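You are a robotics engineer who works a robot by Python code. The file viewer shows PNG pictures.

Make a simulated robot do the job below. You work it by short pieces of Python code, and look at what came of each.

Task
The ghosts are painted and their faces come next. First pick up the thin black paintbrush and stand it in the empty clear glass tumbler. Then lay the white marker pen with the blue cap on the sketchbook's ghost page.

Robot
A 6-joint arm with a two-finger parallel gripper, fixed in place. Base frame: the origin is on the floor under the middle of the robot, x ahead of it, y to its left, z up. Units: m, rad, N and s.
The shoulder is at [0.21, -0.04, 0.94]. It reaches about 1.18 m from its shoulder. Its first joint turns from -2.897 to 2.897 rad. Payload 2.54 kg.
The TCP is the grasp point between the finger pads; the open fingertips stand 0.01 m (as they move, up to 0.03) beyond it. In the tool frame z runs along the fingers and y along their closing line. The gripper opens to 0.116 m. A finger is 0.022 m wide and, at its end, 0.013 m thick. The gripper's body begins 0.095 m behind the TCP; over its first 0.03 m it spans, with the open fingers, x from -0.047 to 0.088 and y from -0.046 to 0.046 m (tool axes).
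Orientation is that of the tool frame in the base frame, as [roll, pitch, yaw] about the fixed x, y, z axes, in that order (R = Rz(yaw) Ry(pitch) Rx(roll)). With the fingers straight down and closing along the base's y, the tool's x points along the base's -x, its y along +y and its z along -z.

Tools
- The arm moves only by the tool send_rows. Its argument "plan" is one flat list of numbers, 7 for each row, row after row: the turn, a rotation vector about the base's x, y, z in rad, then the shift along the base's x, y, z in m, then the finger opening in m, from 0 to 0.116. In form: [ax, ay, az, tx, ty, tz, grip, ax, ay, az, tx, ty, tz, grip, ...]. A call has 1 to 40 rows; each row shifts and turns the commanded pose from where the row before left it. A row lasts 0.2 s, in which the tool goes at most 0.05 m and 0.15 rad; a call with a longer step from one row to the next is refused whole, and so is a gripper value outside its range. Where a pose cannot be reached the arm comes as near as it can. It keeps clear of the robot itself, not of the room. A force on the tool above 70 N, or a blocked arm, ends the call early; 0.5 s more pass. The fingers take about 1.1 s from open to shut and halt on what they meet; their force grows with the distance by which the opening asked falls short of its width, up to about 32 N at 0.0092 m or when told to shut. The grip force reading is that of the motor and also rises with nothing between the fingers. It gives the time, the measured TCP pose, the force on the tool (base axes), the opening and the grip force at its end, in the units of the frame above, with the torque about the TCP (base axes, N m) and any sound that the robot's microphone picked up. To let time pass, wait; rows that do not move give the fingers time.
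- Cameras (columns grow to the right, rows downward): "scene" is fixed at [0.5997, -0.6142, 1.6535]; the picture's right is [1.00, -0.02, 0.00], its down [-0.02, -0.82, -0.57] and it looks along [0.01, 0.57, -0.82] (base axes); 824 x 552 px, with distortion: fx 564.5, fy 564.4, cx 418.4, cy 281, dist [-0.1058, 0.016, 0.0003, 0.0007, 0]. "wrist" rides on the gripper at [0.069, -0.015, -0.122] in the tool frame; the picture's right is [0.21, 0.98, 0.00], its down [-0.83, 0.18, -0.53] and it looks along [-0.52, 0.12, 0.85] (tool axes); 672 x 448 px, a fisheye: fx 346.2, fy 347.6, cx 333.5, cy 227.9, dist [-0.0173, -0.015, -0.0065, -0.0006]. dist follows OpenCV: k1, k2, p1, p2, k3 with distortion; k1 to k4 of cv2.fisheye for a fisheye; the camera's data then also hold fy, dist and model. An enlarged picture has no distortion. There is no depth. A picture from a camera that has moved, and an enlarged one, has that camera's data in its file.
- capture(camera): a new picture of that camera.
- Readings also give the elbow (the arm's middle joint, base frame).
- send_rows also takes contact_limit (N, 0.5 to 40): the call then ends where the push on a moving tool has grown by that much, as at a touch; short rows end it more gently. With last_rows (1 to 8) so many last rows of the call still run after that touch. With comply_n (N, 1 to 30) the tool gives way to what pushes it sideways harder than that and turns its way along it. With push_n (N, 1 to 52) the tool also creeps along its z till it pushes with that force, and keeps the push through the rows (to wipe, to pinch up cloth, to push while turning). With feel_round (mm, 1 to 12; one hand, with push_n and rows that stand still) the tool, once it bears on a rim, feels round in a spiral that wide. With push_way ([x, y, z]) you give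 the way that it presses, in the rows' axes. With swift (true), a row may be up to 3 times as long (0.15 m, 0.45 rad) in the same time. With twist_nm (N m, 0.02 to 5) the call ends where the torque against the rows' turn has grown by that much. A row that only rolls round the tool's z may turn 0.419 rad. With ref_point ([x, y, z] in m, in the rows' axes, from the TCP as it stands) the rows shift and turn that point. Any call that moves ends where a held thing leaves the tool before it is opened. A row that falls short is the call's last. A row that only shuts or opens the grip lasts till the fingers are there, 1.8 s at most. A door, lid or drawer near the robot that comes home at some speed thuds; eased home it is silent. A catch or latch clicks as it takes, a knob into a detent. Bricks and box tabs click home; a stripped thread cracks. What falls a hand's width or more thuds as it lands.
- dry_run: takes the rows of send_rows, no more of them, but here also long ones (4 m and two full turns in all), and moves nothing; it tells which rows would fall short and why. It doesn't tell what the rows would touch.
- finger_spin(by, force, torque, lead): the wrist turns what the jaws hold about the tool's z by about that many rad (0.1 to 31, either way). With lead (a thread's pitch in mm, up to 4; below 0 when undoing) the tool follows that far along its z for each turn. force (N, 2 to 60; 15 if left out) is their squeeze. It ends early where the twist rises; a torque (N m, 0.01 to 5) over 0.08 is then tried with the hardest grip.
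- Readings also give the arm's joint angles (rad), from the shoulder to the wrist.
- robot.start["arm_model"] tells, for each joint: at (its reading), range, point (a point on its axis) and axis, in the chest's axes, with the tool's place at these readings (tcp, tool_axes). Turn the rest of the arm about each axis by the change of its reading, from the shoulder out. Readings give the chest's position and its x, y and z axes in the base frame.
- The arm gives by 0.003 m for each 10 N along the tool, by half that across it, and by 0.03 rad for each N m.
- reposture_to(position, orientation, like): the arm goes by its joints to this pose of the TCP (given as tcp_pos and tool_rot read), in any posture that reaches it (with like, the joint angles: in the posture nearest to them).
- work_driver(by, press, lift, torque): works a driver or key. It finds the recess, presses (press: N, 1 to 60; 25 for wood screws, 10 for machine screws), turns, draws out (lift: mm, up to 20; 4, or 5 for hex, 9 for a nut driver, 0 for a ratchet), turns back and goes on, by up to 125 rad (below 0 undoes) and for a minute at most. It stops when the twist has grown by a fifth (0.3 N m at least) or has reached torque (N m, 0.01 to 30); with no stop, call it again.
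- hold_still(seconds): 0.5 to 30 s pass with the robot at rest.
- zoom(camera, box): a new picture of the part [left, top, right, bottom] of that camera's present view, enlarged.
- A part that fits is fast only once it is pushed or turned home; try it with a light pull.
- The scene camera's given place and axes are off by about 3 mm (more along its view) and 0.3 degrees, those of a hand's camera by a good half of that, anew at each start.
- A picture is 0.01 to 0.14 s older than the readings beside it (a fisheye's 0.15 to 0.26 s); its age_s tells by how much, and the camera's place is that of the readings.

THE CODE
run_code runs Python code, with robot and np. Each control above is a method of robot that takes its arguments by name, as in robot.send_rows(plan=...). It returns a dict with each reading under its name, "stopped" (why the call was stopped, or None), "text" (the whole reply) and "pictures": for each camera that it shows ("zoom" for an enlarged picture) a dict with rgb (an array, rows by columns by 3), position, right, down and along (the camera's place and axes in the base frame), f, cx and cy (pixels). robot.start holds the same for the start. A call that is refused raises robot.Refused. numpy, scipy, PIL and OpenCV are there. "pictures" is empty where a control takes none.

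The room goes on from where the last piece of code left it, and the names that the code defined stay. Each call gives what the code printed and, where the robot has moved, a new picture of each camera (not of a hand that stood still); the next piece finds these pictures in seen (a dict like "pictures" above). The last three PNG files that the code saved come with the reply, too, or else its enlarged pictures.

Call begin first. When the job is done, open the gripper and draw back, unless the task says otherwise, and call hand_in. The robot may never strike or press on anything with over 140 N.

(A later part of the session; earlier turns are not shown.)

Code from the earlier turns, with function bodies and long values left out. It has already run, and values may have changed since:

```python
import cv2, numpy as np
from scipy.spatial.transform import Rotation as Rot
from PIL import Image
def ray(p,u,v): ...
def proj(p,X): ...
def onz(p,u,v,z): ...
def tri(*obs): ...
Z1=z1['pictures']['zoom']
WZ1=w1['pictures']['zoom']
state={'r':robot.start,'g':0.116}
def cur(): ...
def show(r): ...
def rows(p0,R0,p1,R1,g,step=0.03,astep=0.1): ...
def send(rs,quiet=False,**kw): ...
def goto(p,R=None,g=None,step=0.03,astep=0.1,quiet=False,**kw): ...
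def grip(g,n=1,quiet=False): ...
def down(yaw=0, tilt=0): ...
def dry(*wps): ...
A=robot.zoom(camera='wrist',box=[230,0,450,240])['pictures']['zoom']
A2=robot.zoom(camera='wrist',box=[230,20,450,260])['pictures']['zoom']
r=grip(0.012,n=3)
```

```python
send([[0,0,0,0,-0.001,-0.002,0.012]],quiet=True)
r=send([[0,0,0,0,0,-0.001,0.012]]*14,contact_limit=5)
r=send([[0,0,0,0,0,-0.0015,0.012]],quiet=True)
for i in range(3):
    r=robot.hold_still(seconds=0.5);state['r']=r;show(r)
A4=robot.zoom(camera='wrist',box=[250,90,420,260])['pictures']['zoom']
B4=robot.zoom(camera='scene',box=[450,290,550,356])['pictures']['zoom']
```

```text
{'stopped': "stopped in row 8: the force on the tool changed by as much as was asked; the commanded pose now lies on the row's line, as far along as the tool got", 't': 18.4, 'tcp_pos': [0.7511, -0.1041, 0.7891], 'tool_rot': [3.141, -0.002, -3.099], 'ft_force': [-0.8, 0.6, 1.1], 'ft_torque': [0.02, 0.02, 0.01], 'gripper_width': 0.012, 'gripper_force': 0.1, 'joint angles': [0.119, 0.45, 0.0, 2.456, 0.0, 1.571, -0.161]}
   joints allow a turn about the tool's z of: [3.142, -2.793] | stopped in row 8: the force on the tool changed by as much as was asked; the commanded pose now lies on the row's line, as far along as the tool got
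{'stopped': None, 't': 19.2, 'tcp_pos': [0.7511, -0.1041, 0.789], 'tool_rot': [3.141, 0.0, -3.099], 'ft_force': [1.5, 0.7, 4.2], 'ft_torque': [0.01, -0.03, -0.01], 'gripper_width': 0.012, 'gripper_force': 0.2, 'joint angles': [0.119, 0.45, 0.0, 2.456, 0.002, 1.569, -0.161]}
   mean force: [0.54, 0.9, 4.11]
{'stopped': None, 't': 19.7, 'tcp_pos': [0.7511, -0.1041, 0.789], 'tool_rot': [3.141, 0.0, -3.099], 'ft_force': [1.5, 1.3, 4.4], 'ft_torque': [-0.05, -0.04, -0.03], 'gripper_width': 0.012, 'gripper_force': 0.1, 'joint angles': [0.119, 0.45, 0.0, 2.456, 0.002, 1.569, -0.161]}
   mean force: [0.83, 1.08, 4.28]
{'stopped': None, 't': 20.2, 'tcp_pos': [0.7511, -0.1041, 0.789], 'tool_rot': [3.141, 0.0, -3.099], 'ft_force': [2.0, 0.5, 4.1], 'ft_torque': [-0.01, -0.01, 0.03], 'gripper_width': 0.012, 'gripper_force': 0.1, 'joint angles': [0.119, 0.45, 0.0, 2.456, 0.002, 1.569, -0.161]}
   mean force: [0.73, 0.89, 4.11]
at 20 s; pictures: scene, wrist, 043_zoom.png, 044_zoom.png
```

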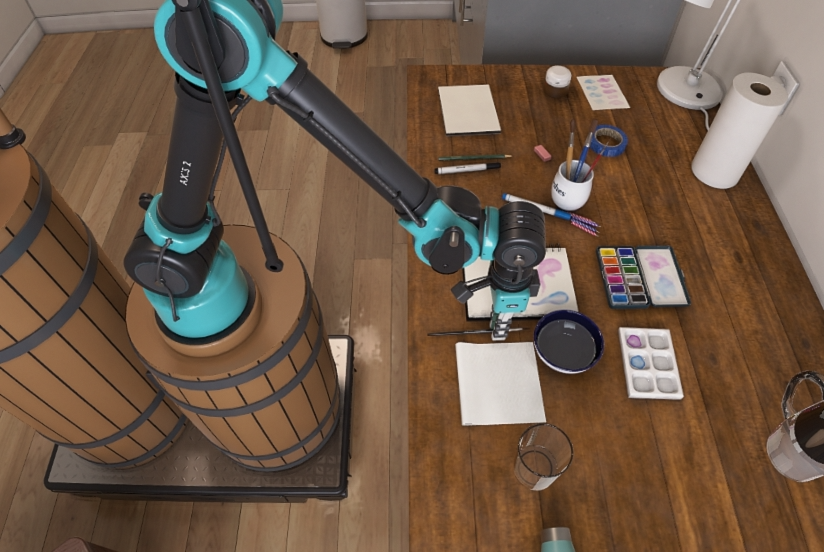

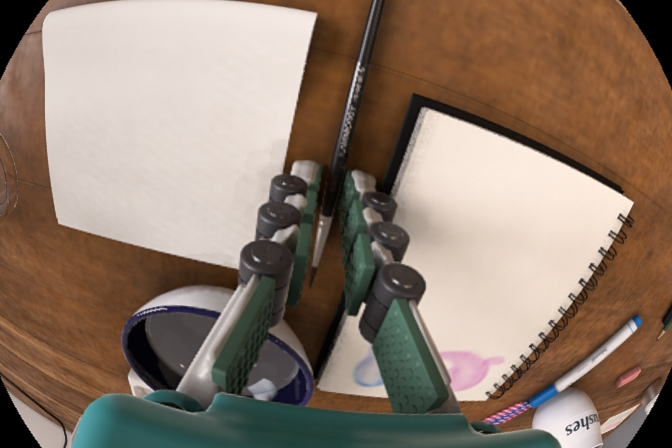

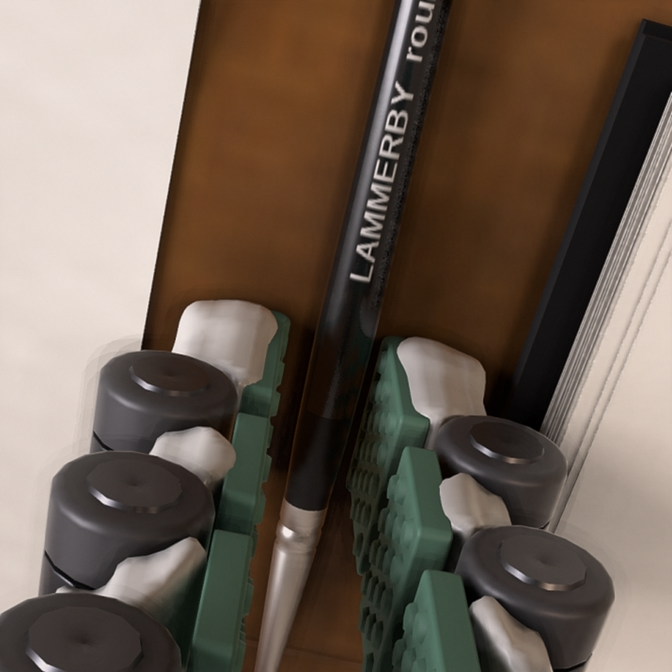

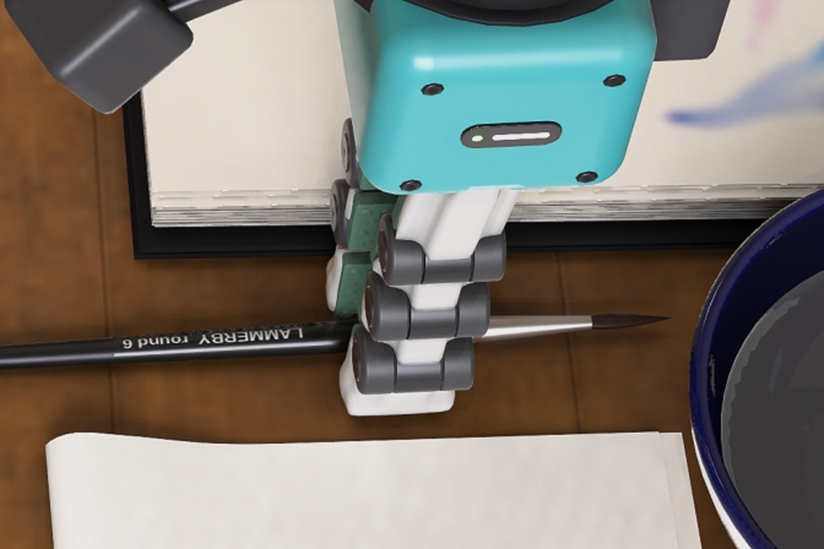

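```python
send([[0,0,0,0,0.0003,-0.0005,0.012]],quiet=True)
r=grip(0.003,n=3)
A4=robot.zoom(camera='wrist',box=[250,90,420,260])['pictures']['zoom']
B4=robot.zoom(camera='scene',box=[450,290,550,356])['pictures']['zoom']
```

```text
{'stopped': None, 't': 21.8, 'tcp_pos': [0.7509, -0.1036, 0.7884], 'tool_rot': [-3.141, 0.0, -3.099], 'ft_force': [0.4, -1.3, 6.4], 'ft_torque': [0.0, 0.0, 0.03], 'gripper_width': 0.007, 'gripper_force': 13.9, 'joint angles': [0.117, 0.45, 0.0, 2.459, 0.0, 1.571, -0.159]}
   mean force: [0.56, -0.94, 6.25] | joints allow a turn about the tool's z of: [3.142, -2.793]
at 22 s; pictures: scene, wrist, 048_zoom.png, 049_zoom.png
```

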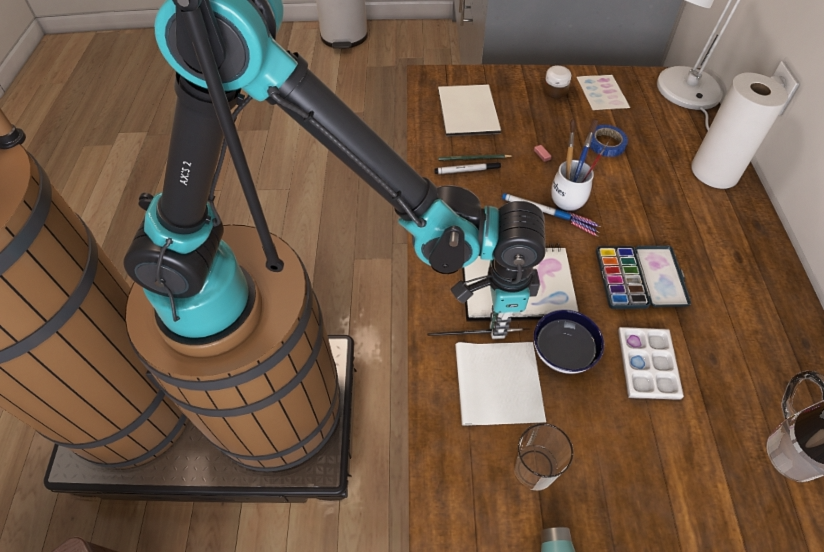

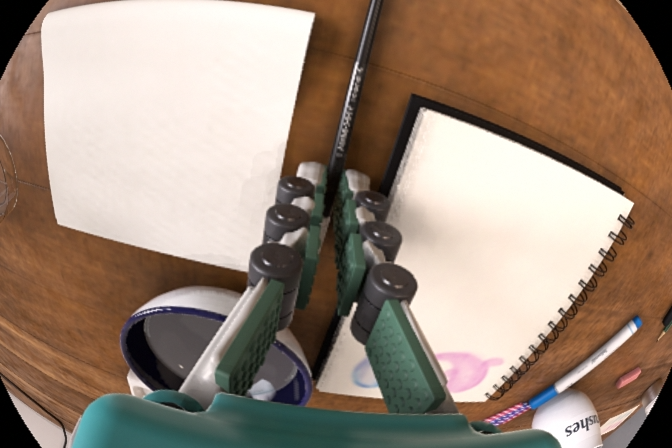

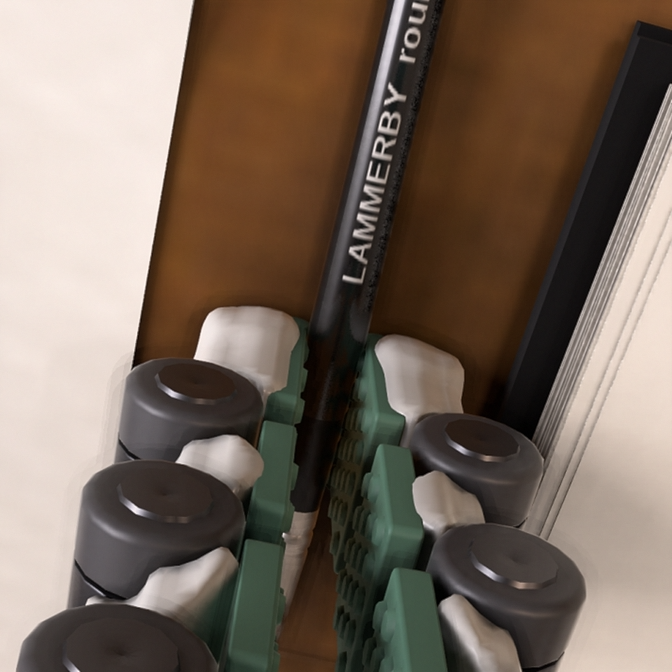

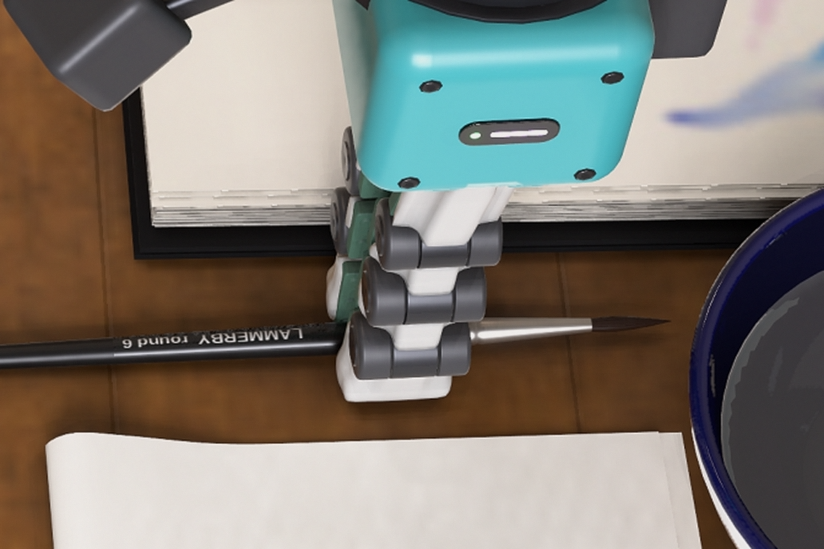

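```python
r=send([[0,0,0,0,0,0.002,0.003]]*6+[[0,0,0,0,0,0,0.003]]*3)
A5=robot.zoom(camera='wrist',box=[250,90,420,260])['pictures']['zoom']
B5=robot.zoom(camera='scene',box=[420,270,560,363])['pictures']['zoom']
```

```text
{'stopped': None, 't': 23.7, 'tcp_pos': [0.7511, -0.1051, 0.8001], 'tool_rot': [-3.141, 0.0, -3.099], 'ft_force': [-0.7, 0.1, -0.2], 'ft_torque': [-0.03, 0.0, -0.01], 'gripper_width': 0.007, 'gripper_force': 14.1, 'joint angles': [0.119, 0.431, 0.0, 2.431, 0.0, 1.571, -0.161]}
   mean force: [0.09, -0.18, 0.12] | joints allow a turn about the tool's z of: [3.142, -2.793]
at 24 s; pictures: scene, wrist, 052_zoom.png, 053_zoom.png
```

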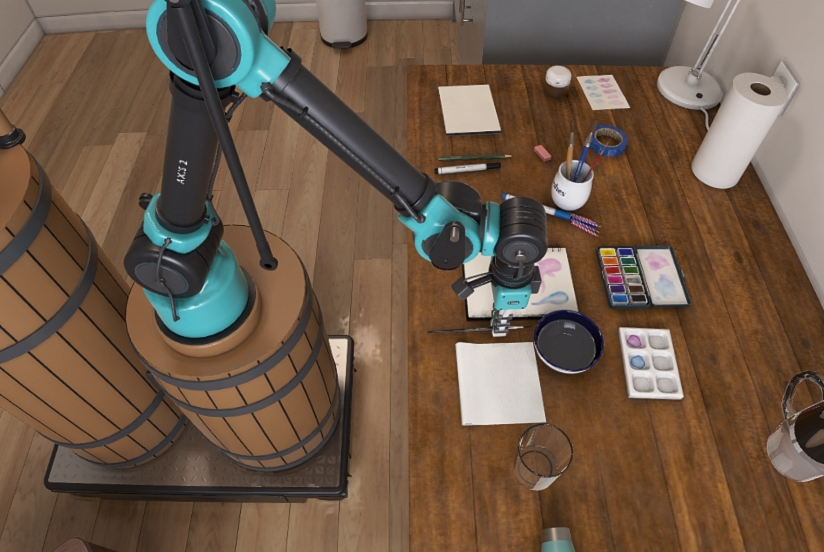

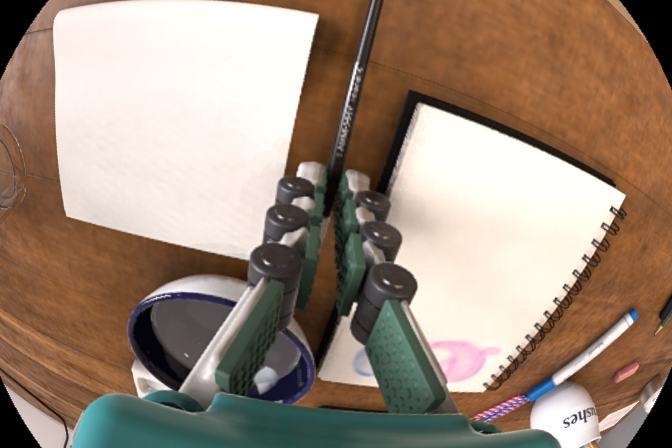

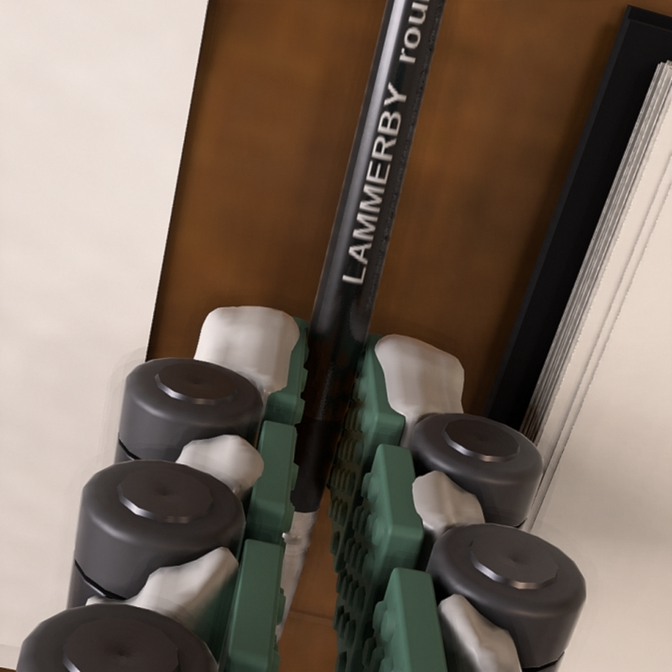

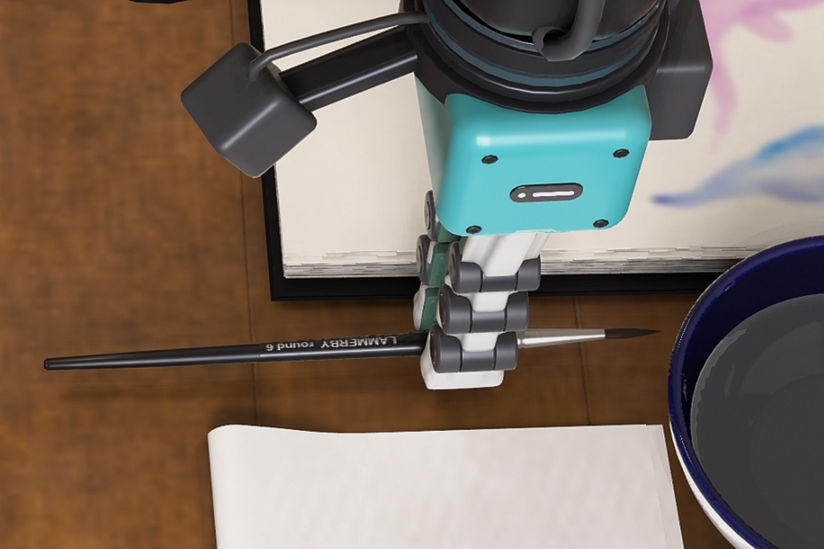

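```python
goto([0.745,-0.105,0.86],step=0.012,quiet=True)
goto([0.73,-0.12,0.97],step=0.02,quiet=True)
r=goto([0.72,-0.31,0.99],step=0.025)
robot.hold_still(seconds=0.5)
W2=robot.capture(camera='wrist')['pictures']['wrist']
c=proj(W2,[0.79,-0.355,0.82])[0];print(c)
T1=robot.zoom(camera='wrist',box=[int(c[0]-90),int(c[1]-90),int(c[0]+90),int(c[1]+90)])['pictures']['zoom']
```

```text
{'stopped': None, 't': 28.5, 'tcp_pos': [0.7186, -0.3113, 0.9905], 'tool_rot': [3.138, -0.001, -3.098], 'ft_force': [0.1, -0.4, -0.6], 'ft_torque': [0.0, 0.0, 0.01], 'gripper_width': 0.0017, 'gripper_force': 0.0, 'joint angles': [0.49, 0.237, 0.0, 1.92, 0.002, 1.571, -0.532]}
   joints allow a turn about the tool's z of: [3.491, -2.443]
[269.0006 177.6193]
at 29 s; pictures: scene, wrist, 060_zoom.png
```

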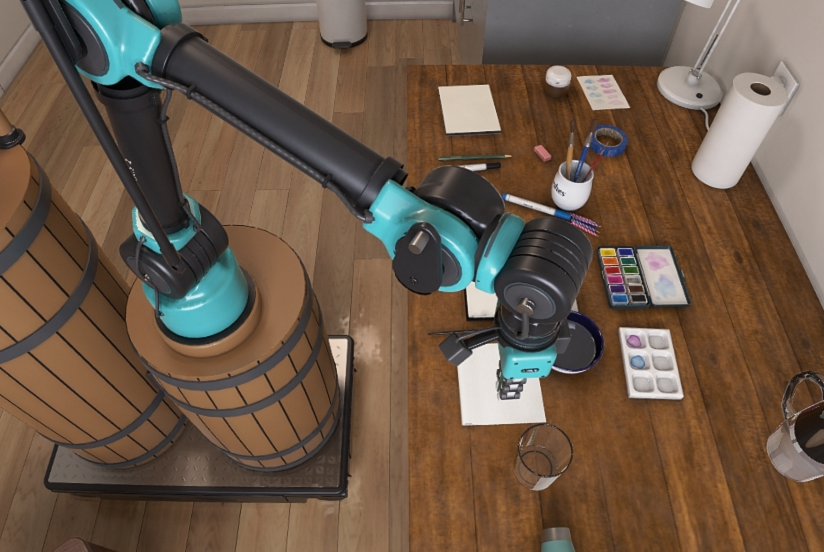

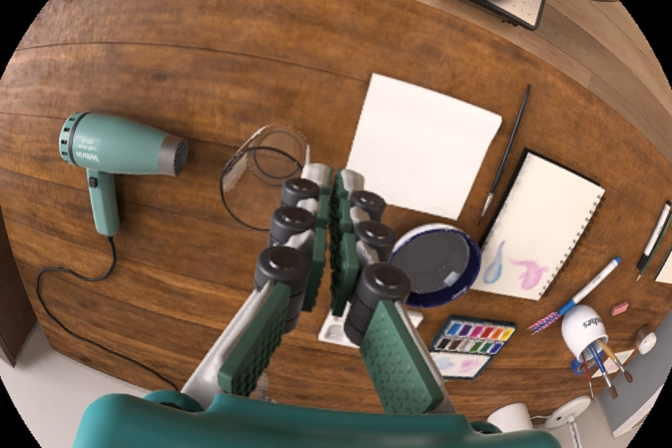

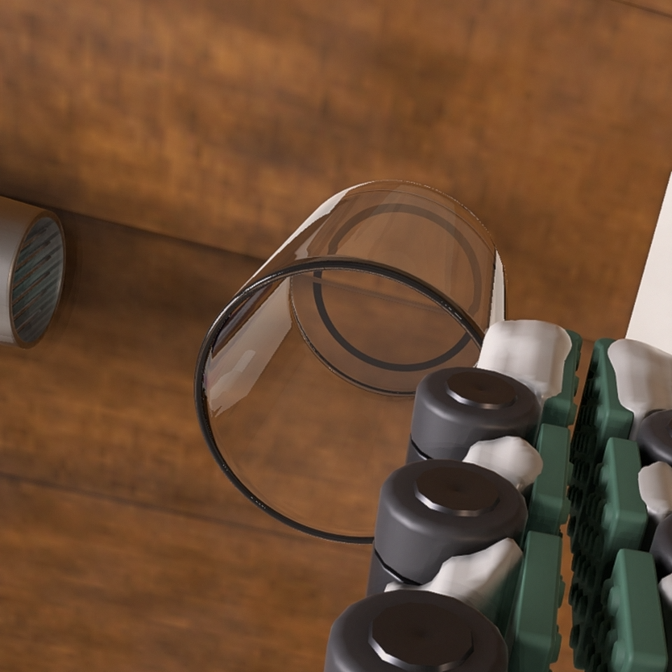

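```python
log=[]
class Stop(Exception): pass
def send(rs,quiet=False,**kw):
    for i in range(0,len(rs),40):
        r=robot.send_rows(plan=[float(x) for row in rs[i:i+40] for x in row],**kw)
        state['r']=r; state['g']=rs[min(i+39,len(rs)-1)][6]; log.append(r['text'])
        if r['stopped']: break
    if not quiet or r['stopped'] or 'sound' in r['text'] or 'heard' in r['text']: show(r)
    if r['stopped'] and 'contact_limit' not in kw: raise Stop(r['stopped'])
    return r
B6=robot.zoom(camera='scene',box=[420,290,560,383])['pictures']['zoom']
r=goto([0.72,-0.11,0.92],down(),g=0.016)
robot.hold_still(seconds=0.5)
A6=robot.zoom(camera='wrist',box=[230,0,450,240])['pictures']['zoom']
B6=robot.zoom(camera='scene',box=[410,280,630,430])['pictures']['zoom']
```

```text
{'stopped': None, 't': 31.0, 'tcp_pos': [0.7209, -0.109, 0.9218], 'tool_rot': [-3.131, 0.005, 3.14], 'ft_force': [0.1, -0.1, -0.3], 'ft_torque': [0.0, -0.01, -0.02], 'gripper_width': 0.0156, 'gripper_force': 0.1, 'joint angles': [0.129, 0.182, 0.0, 2.133, -0.01, 1.564, -0.127]}
   joints allow a turn about the tool's z of: [3.142, -2.793]
at 31 s; pictures: scene, wrist, 062_zoom.png, 065_zoom.png, 066_zoom.png
```

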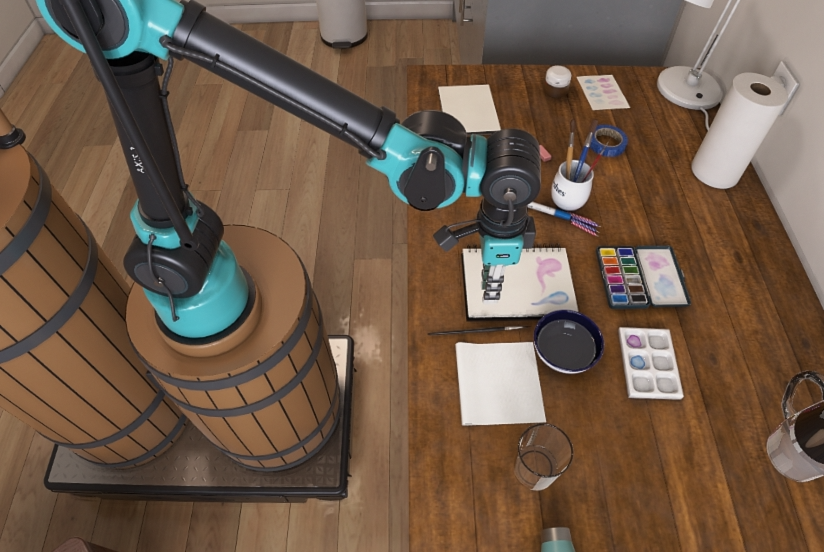

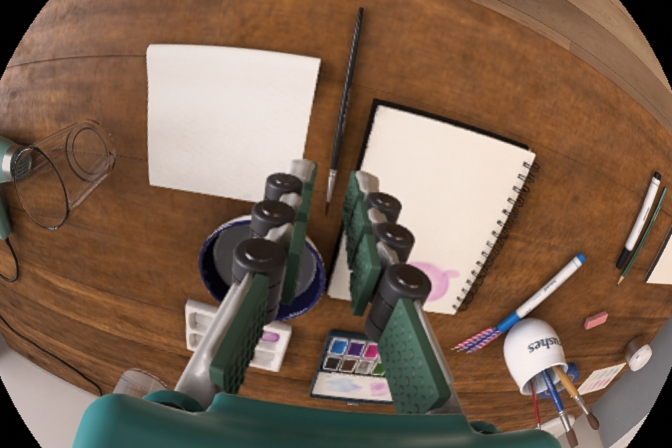

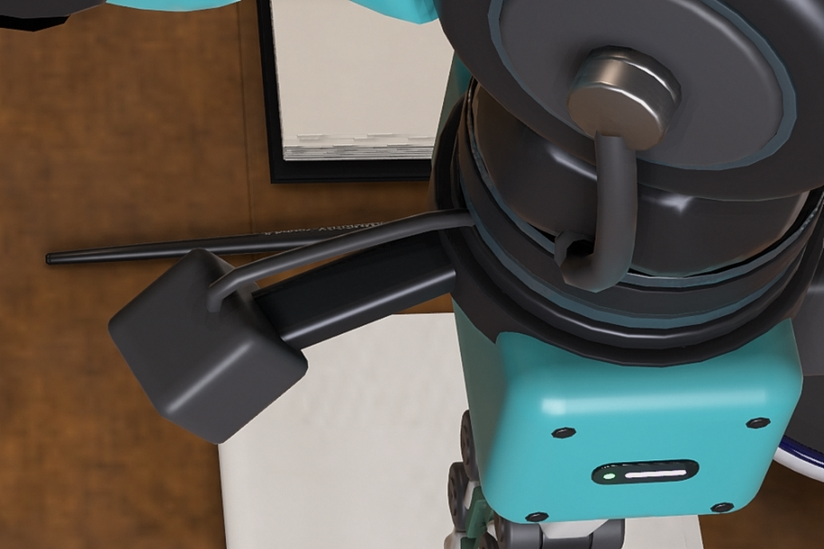

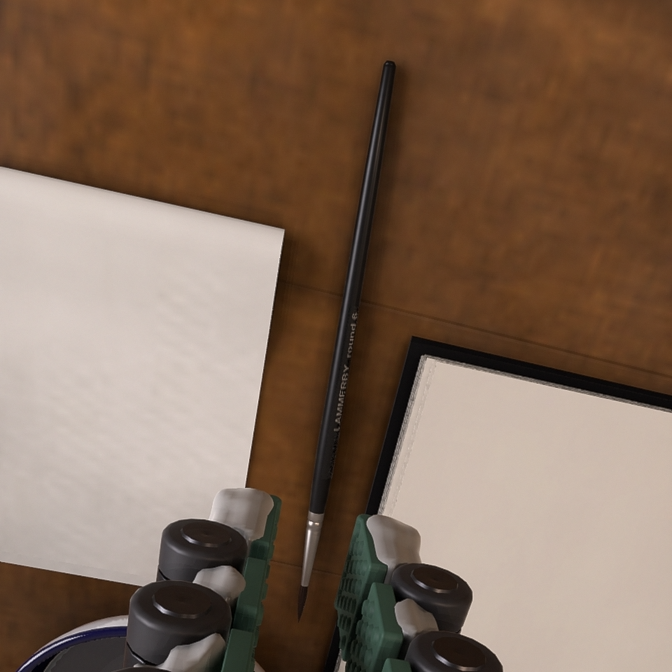

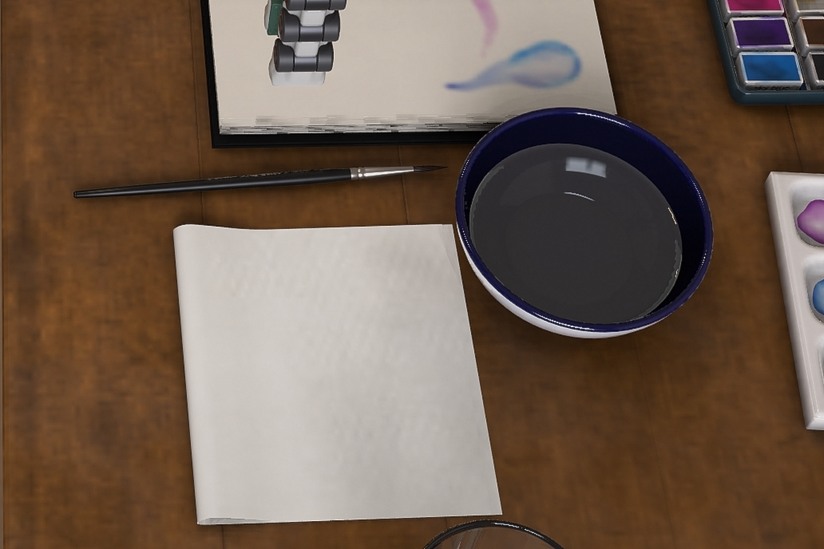

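```python
import glob
print(sorted(glob.glob('0[5-6]*.png')))
print(onz(A6,389,62,.762),onz(A6,316,513,.763),onz(A6,299,620,.762),onz(A6,413,337,.762))
print(onz(A,384,79,.762),onz(A,304,517,.763),onz(A,285,624,.762),onz(A,409,349,.762))
print(onz(B6,74,194,.762)-onz(Z1,72,196,.762),onz(B6,351,174,.762)-onz(Z1,351,182,.762))
print(list(state['r']['pictures'].keys()))
```

```text
[]
[ 0.6255 -0.1094  0.762 ] [ 0.767  -0.1001  0.763 ] [ 0.8161 -0.0966  0.762 ] [ 0.697  -0.0814  0.762 ]
[ 0.6276 -0.1082  0.762 ] [ 0.7685 -0.103   0.763 ] [ 0.8182 -0.1008  0.762 ] [ 0.6997 -0.08    0.762 ]
[0.001  0.0011 0.    ] [0.0005 0.0046 0.    ]
[]
at 31 s; pictures: none, as the robot has not moved
```

```python
def rectify(p,x0,x1,y0,y1,z,res=0.0002):
    xs=np.arange(x0,x1,res);ys=np.arange(y1,y0,-res)
    X,Y=np.meshgrid(xs,ys);P=np.stack([X.ravel(),Y.ravel(),np.full(X.size,z)],1)
    uv=proj(p,P).astype(np.float32)
    return cv2.remap(p['rgb'],uv[:,0].reshape(X.shape),uv[:,1].reshape(X.shape),cv2.INTER_LINEAR),xs,ys
ims=[]
for p in (A,A2,A4,A6):
    im,xs,ys=rectify(p,0.62,0.82,-0.125,-0.085,0.7635)
    im=im.copy()
    for x in np.arange(0.62,0.82,0.01):
        i=int(round((x-0.62)/0.0002));cv2.line(im,(i,0),(i,10),(255,255,0),1);cv2.putText(im,'%d'%round(x*100),(i,22),0,0.4,(255,255,0))
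    ims.append(im)
Image.fromarray(np.vstack(ims)).save('rect.png')
im,xs,ys=rectify(A2,0.62,0.82,-0.118,-0.092,0.7635)
f=im.astype(float); m=(f[...,0]-f[...,2])/(f.sum(2)+10)
for x in np.arange(0.67,0.77,0.005):
    i=int((x-0.62)/0.0002);print(round(x,3),round((m[:,i-3:i+3]<0.13).sum(0).mean()*0.2,2),end=' | ')
```

```text
0.67 4.33 | 0.675 4.63 | 0.68 4.77 | 0.685 4.8 | 0.69 5.2 | 0.695 5.63 | 0.7 5.63 | 0.705 5.6 | 0.71 5.77 | 0.715 5.87 | 0.72 6.07 | 0.725 6.3 | 0.73 6.53 | 0.735 6.83 | 0.74 4.53 | 0.745 3.0 | 0.75 12.1 | 0.755 13.03 | 0.76 14.3 | 0.765 13.53 |
at 31 s; pictures: rect.png
```

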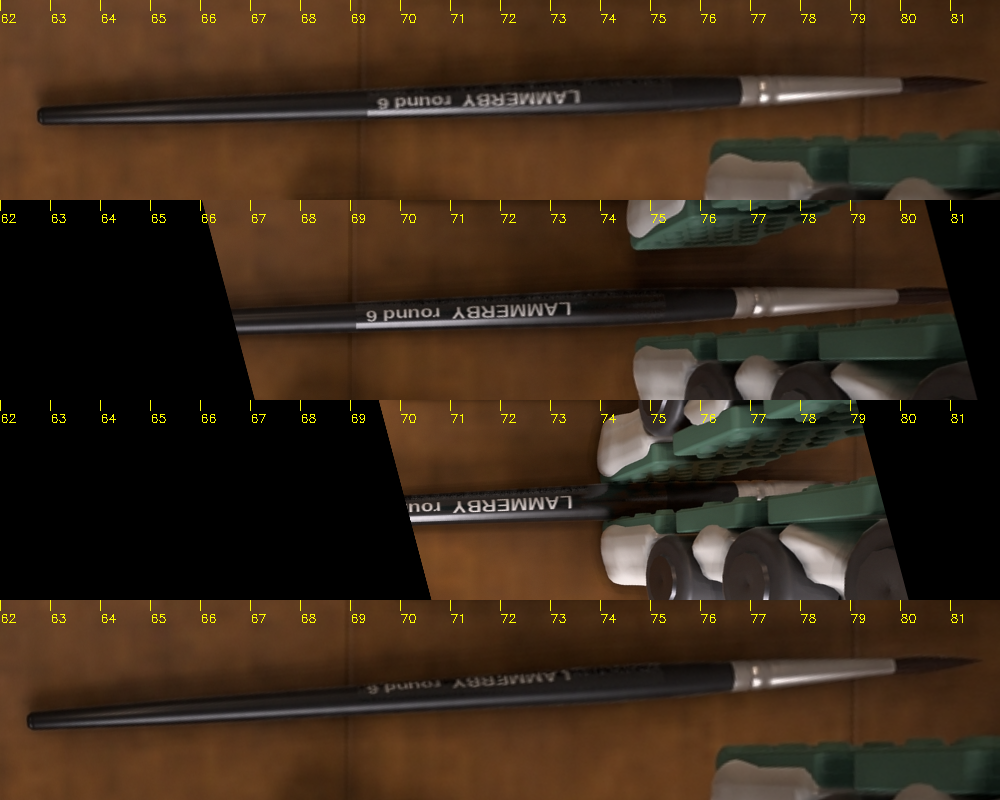

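```python
yawb=0.064
goto([0.741,-0.1015,0.85],down(yawb),g=0.012,quiet=True)
r=goto([0.741,-0.1015,0.801],down(yawb),g=0.012,step=0.012)
r=robot.hold_still(seconds=0.5);state['r']=r
A7=robot.zoom(camera='wrist',box=[250,90,420,260])['pictures']['zoom']
```

```text
{'stopped': None, 't': 34.0, 'tcp_pos': [0.7397, -0.1018, 0.8015], 'tool_rot': [3.139, 0.001, -3.078], 'ft_force': [-1.6, -0.8, 0.2], 'ft_torque': [-0.01, -0.03, 0.03], 'gripper_width': 0.0119, 'gripper_force': 0.1, 'joint angles': [0.115, 0.407, 0.0, 2.438, 0.0, 1.567, -0.18]}
   joints allow a turn about the tool's z of: [3.142, -2.793]
at 35 s; pictures: scene, wrist, 071_zoom.png
```

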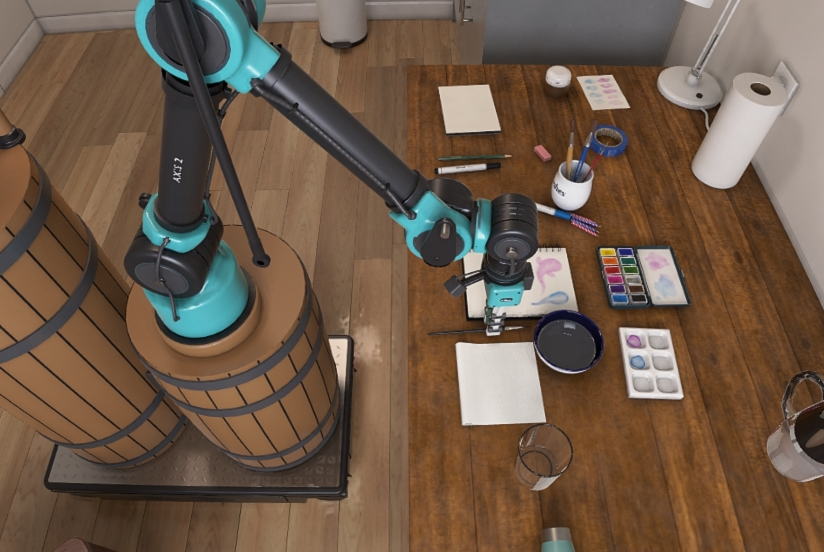

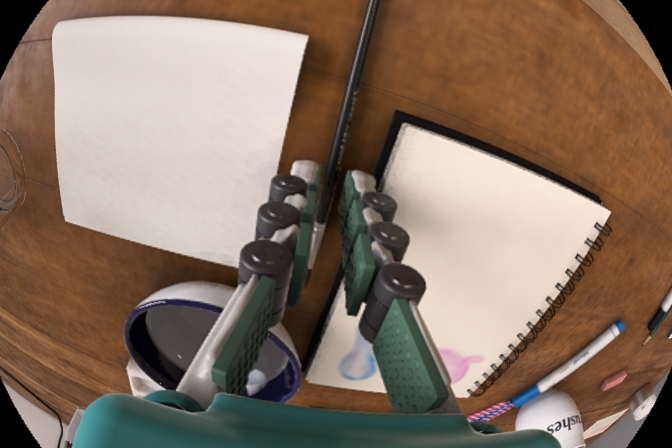

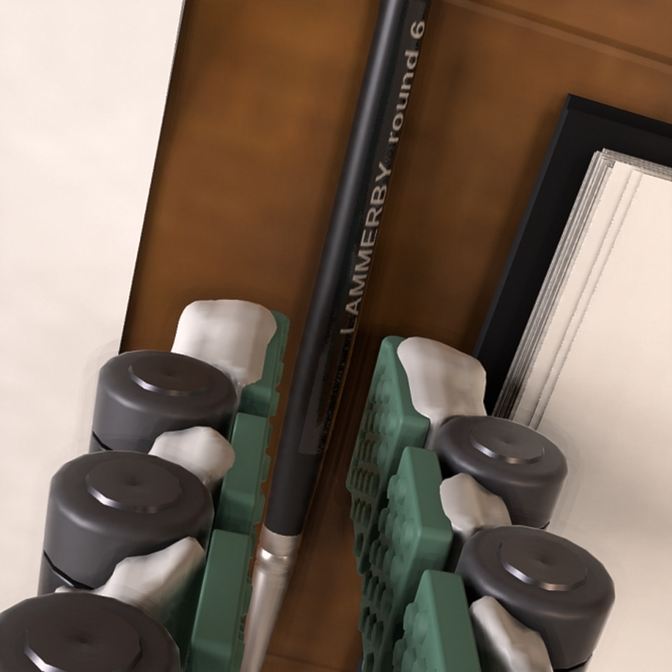

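```python
p,R=cur()
for u,v in [(283,534),(330,320),(404,5)]:
    print(R.inv().apply(onz(A7,u,v,0.7635)-p))
p5=np.array([0.7511,-0.1051,0.8001]);R5=Rot.from_euler('xyz',[-3.141,0,-3.099])
for u,v in [(343,320),(416,5)]:
    print('held',R5.inv().apply(onz(A5,u,v,0.7752)-p5))
```

```text
[-0.028   0.0002  0.0385]
[ 0.0069 -0.0003  0.0385]
[ 0.0477 -0.0002  0.0385]
held [0.0133 0.0003 0.0249]
held [0.0502 0.0002 0.0249]
at 35 s; pictures: none, as the robot has not moved
```

```python
r=send([[0,0,0,0,0,-0.001,0.012]]*20,contact_limit=5)
r=send([[0,0,0,0,0,-0.001,0.012]]*4+[[0,0,0,0,0,0,0.012]]*4)
A8=robot.zoom(camera='wrist',box=[280,130,390,240])['pictures']['zoom']
r=grip(0.004,n=4)
A9=robot.zoom(camera='wrist',box=[280,130,390,240])['pictures']['zoom']
B9=robot.zoom(camera='scene',box=[450,290,550,356])['pictures']['zoom']
```

```text
{'stopped': "stopped in row 14: the force on the tool changed by as much as was asked; the commanded pose now lies on the row's line, as far along as the tool got", 't': 37.9, 'tcp_pos': [0.7397, -0.101, 0.7878], 'tool_rot': [3.139, 0.001, -3.078], 'ft_force': [0.0, 0.2, 1.4], 'ft_torque': [0.03, -0.02, -0.01], 'gripper_width': 0.0119, 'gripper_force': 0.0, 'joint angles': [0.115, 0.431, 0.0, 2.47, 0.002, 1.567, -0.18]}
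   joints allow a turn about the tool's z of: [3.142, -2.793] | stopped in row 14: the force on the tool changed by as much as was asked; the commanded pose now lies on the row's line, as far along as the tool got
{'stopped': None, 't': 39.5, 'tcp_pos': [0.7397, -0.1009, 0.7877], 'tool_rot': [3.141, 0.001, -3.078], 'ft_force': [1.7, -1.8, 13.1], 'ft_torque': [-0.04, 0.01, 0.03], 'gripper_width': 0.0119, 'gripper_force': 0.1, 'joint angles': [0.113, 0.433, 0.0, 2.471, -0.002, 1.567, -0.178]}
   mean force: [1.82, -1.61, 12.68] | joints allow a turn about the tool's z of: [3.142, -2.793]
{'stopped': None, 't': 40.9, 'tcp_pos': [0.7393, -0.1008, 0.7881], 'tool_rot': [3.139, 0.001, -3.078], 'ft_force': [2.0, 1.0, 9.8], 'ft_torque': [0.0, -0.03, 0.01], 'gripper_width': 0.0071, 'gripper_force': 8.9, 'joint angles': [0.113, 0.433, 0.0, 2.473, 0.0, 1.567, -0.178]}
   mean force: [0.47, -0.44, 11.54] | joints allow a turn about the tool's z of: [3.142, -2.793]
at 41 s; pictures: scene, wrist, 075_zoom.png, 077_zoom.png, 078_zoom.png
```

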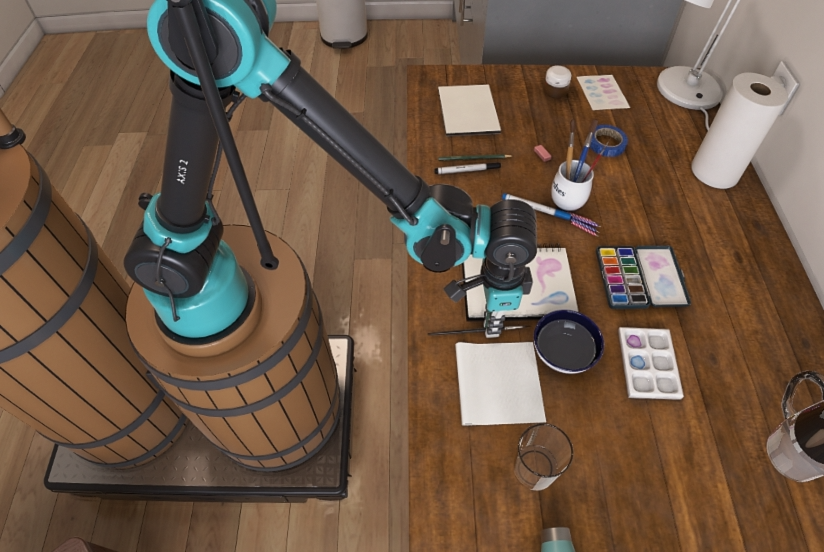

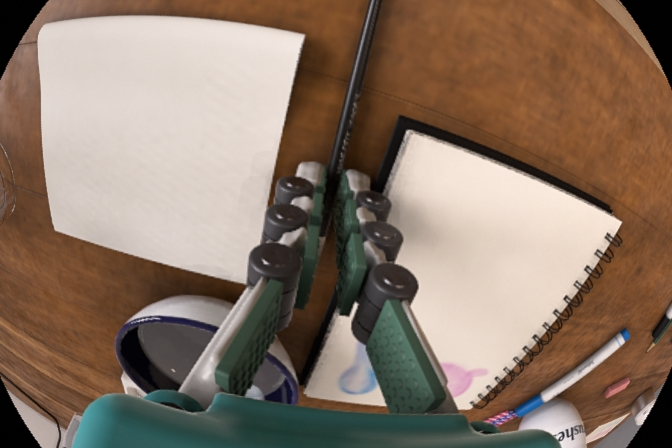

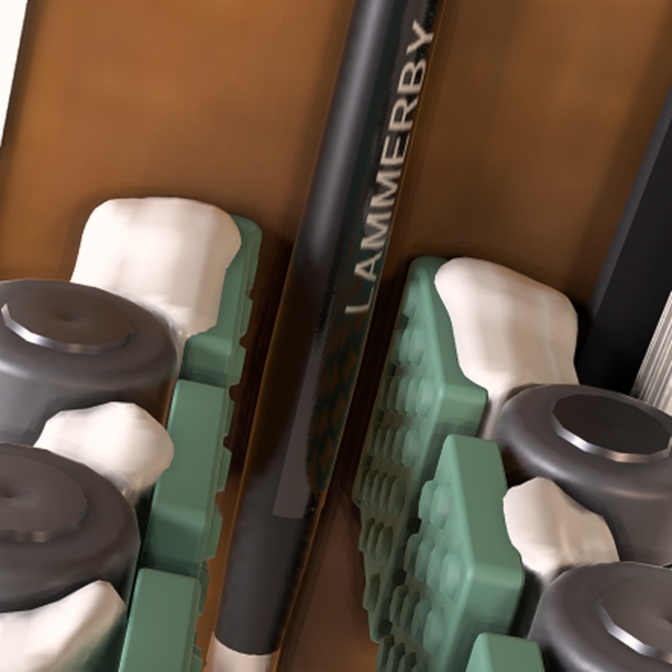

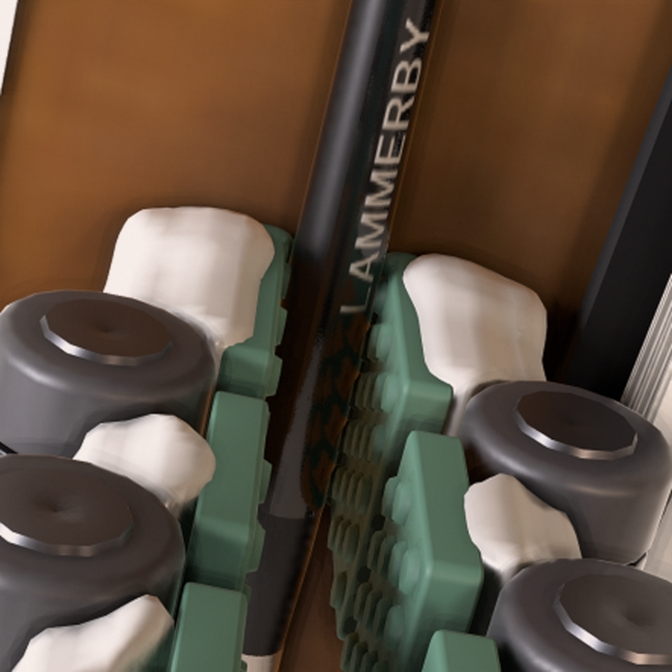

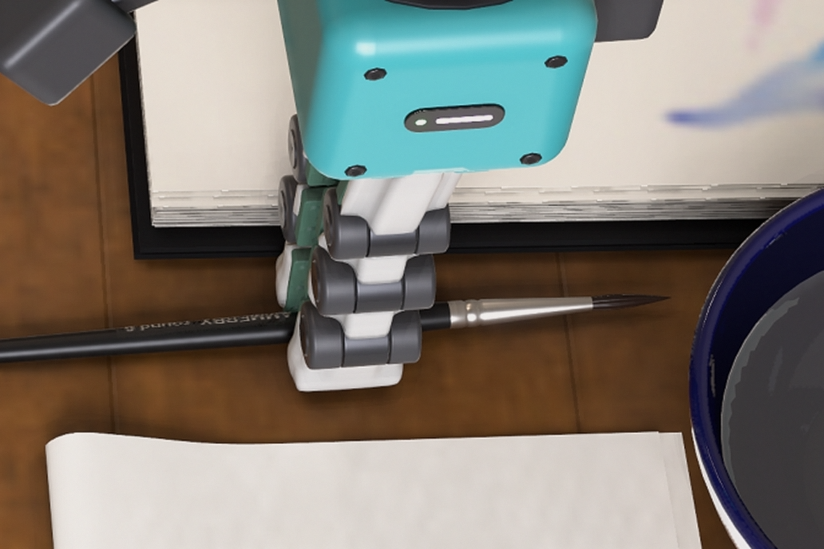

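```python
r=send([[0,0,0,0,0,0.001,0.004]]*8+[[0,0,0,0,0,0,0.004]]*2)
def brushmask_track(ref,im,box):
    x0,y0,x1,y1=box
    t=cv2.cvtColor(ref[y0:y1,x0:x1],cv2.COLOR_RGB2GRAY);g=cv2.cvtColor(im,cv2.COLOR_RGB2GRAY)
    m=cv2.matchTemplate(g,t,cv2.TM_CCOEFF_NORMED);_,v,_,l=cv2.minMaxLoc(m)
    x,y=l
    def sub(a,b,c): return 0.5*(a-c)/(a-2*b+c)
    dx=sub(m[y,x-1],m[y,x],m[y,x+1]) if 0<x<m.shape[1]-1 else 0
    dy=sub(m[y-1,x],m[y,x],m[y+1,x]) if 0<y<m.shape[0]-1 else 0
    return round(float(x+dx-x0),2),round(float(y+dy-y0),2),round(v,2)
def chk():
    z=robot.zoom(camera='wrist',box=[280,130,390,240])['pictures']['zoom']
    print('creep',brushmask_track(A9['rgb'],z['rgb'],(338,230,380,320)),brushmask_track(A9['rgb'],z['rgb'],(385,15,425,120)))
    return z
chk()
for i in range(4):
    r=robot.hold_still(seconds=2.5);state['r']=r;print(r['t'],r['gripper_width'],r['gripper_force'],r['stopped']);chk()
```

```text
{'stopped': None, 't': 43.0, 'tcp_pos': [0.7407, -0.101, 0.7918], 'tool_rot': [3.139, 0.001, -3.078], 'ft_force': [-0.3, 0.5, 0.2], 'ft_torque': [-0.01, -0.01, 0.02], 'gripper_width': 0.0071, 'gripper_force': 9.3, 'joint angles': [0.113, 0.426, 0.0, 2.461, 0.0, 1.567, -0.178]}
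   mean force: [-0.1, -0.01, -0.01] | joints allow a turn about the tool's z of: [3.142, -2.793]
creep (-0.11, -0.02, 1.0) (0.02, 0.03, 0.99)
45.5 0.0071 9.0 None
creep (-0.02, 0.02, 1.0) (0.21, 0.17, 0.98)
48.0 0.0071 9.4 None
creep (0.03, 0.06, 1.0) (0.31, 0.25, 0.98)
50.5 0.0071 8.4 None
creep (0.05, 0.06, 1.0) (0.37, 0.29, 0.97)
53.0 0.0071 8.2 None
creep (0.11, 0.08, 1.0) (0.48, 0.35, 0.97)
at 53 s; pictures: scene, wrist, 085_zoom.png, 087_zoom.png, 089_zoom.png
```

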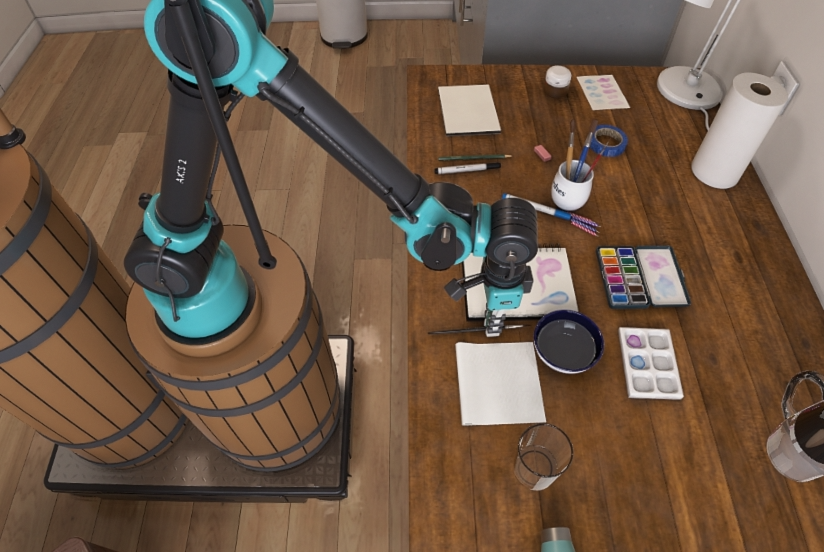

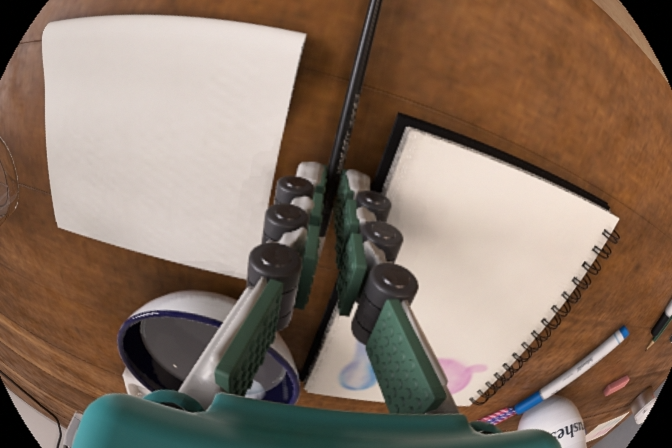

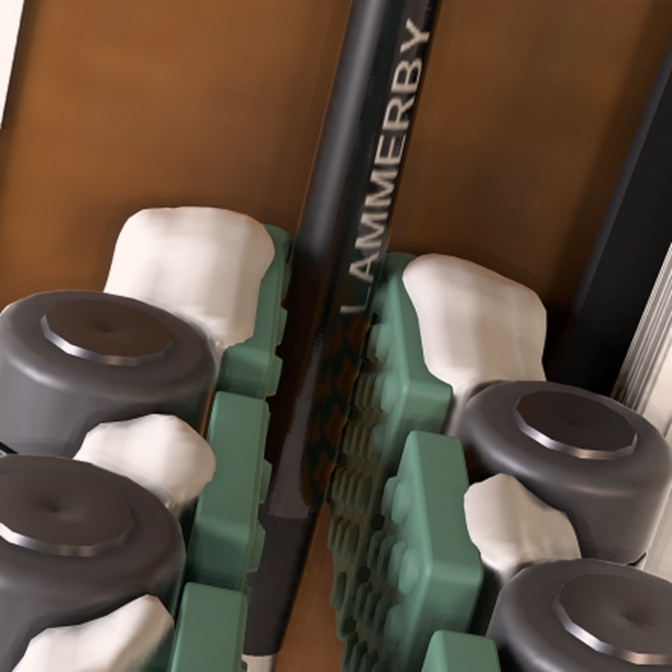

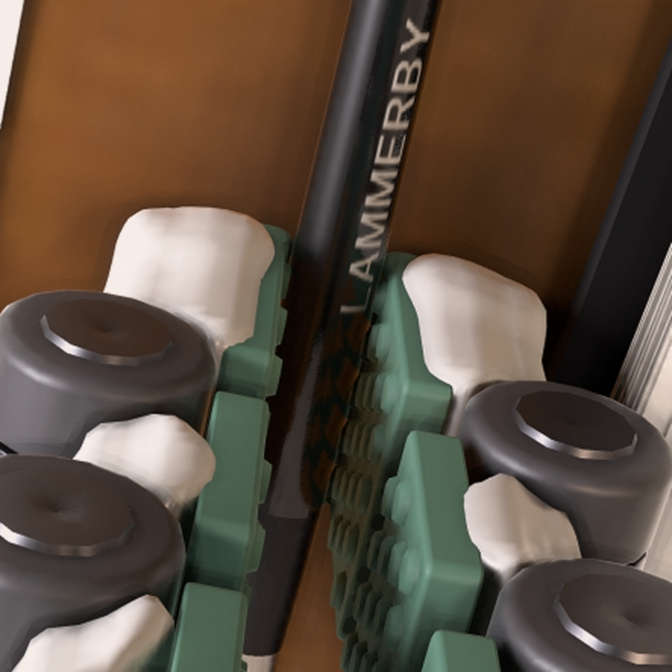

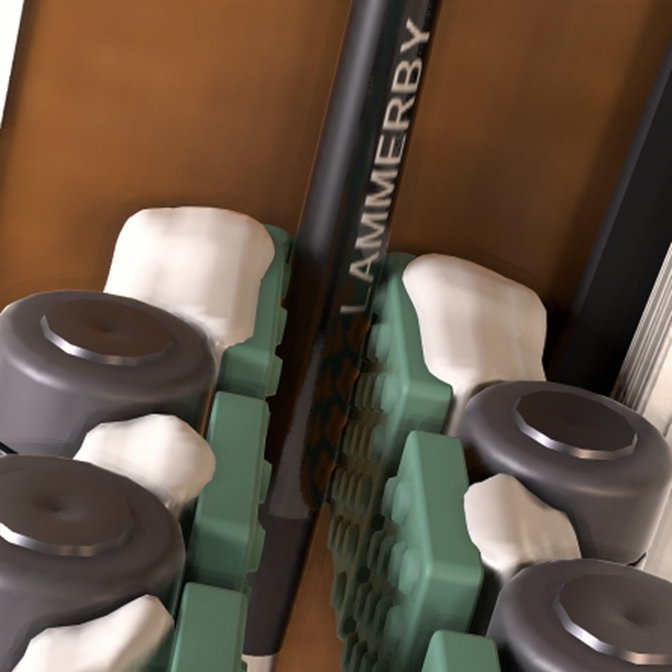

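```python
from scipy.optimize import least_squares
def fitcircle(obs,x0):
    def res(q):
        out=[]
        for p,pts in obs:
            for u,v in pts:
                X=onz(p,u,v,q[2]);out.append(np.hypot(X[0]-q[0],X[1]-q[1])-q[3])
        return out
    s=least_squares(res,x0);return s.x,np.abs(s.fun).max()
print('bowl',fitcircle([(Z1,[(456,205),(713,245),(565,107),(600,333),(490,132),(680,170),(490,280),(690,300)]),(WZ1,[(135,500),(344,485),(250,432),(235,558),(170,453),(320,452),(160,538)])],[0.87,-0.15,0.8,0.06]))
p,R=cur()
for i in range(2):
    goto(p+[0,0,0.008],step=0.012,quiet=True); chk()
    goto(p+[0,0,0.0],step=0.012,quiet=True); chk()
show(state['r'])
```

```text
bowl (array([ 0.8677, -0.1514,  0.8036,  0.0599]), np.float64(0.004492413033308308))
creep (0.15, 0.07, 1.0) (0.53, -0.23, 0.95)
creep (0.13, 0.11, 1.0) (0.51, -0.19, 0.96)
creep (0.15, 0.07, 1.0) (0.54, -0.24, 0.95)
creep (0.13, 0.12, 1.0) (0.52, -0.17, 0.96)
{'stopped': None, 't': 55.3, 'tcp_pos': [0.74, -0.1034, 0.7911], 'tool_rot': [3.139, 0.001, -3.078], 'ft_force': [-0.2, -0.4, 0.9], 'ft_torque': [0.01, 0.01, 0.0], 'gripper_width': 0.0071, 'gripper_force': 9.1, 'joint angles': [0.117, 0.429, 0.0, 2.464, 0.0, 1.567, -0.182]}
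   joints allow a turn about the tool's z of: [3.142, -2.793]
at 55 s; pictures: scene, wrist, 094_zoom.png, 096_zoom.png, 098_zoom.png
```

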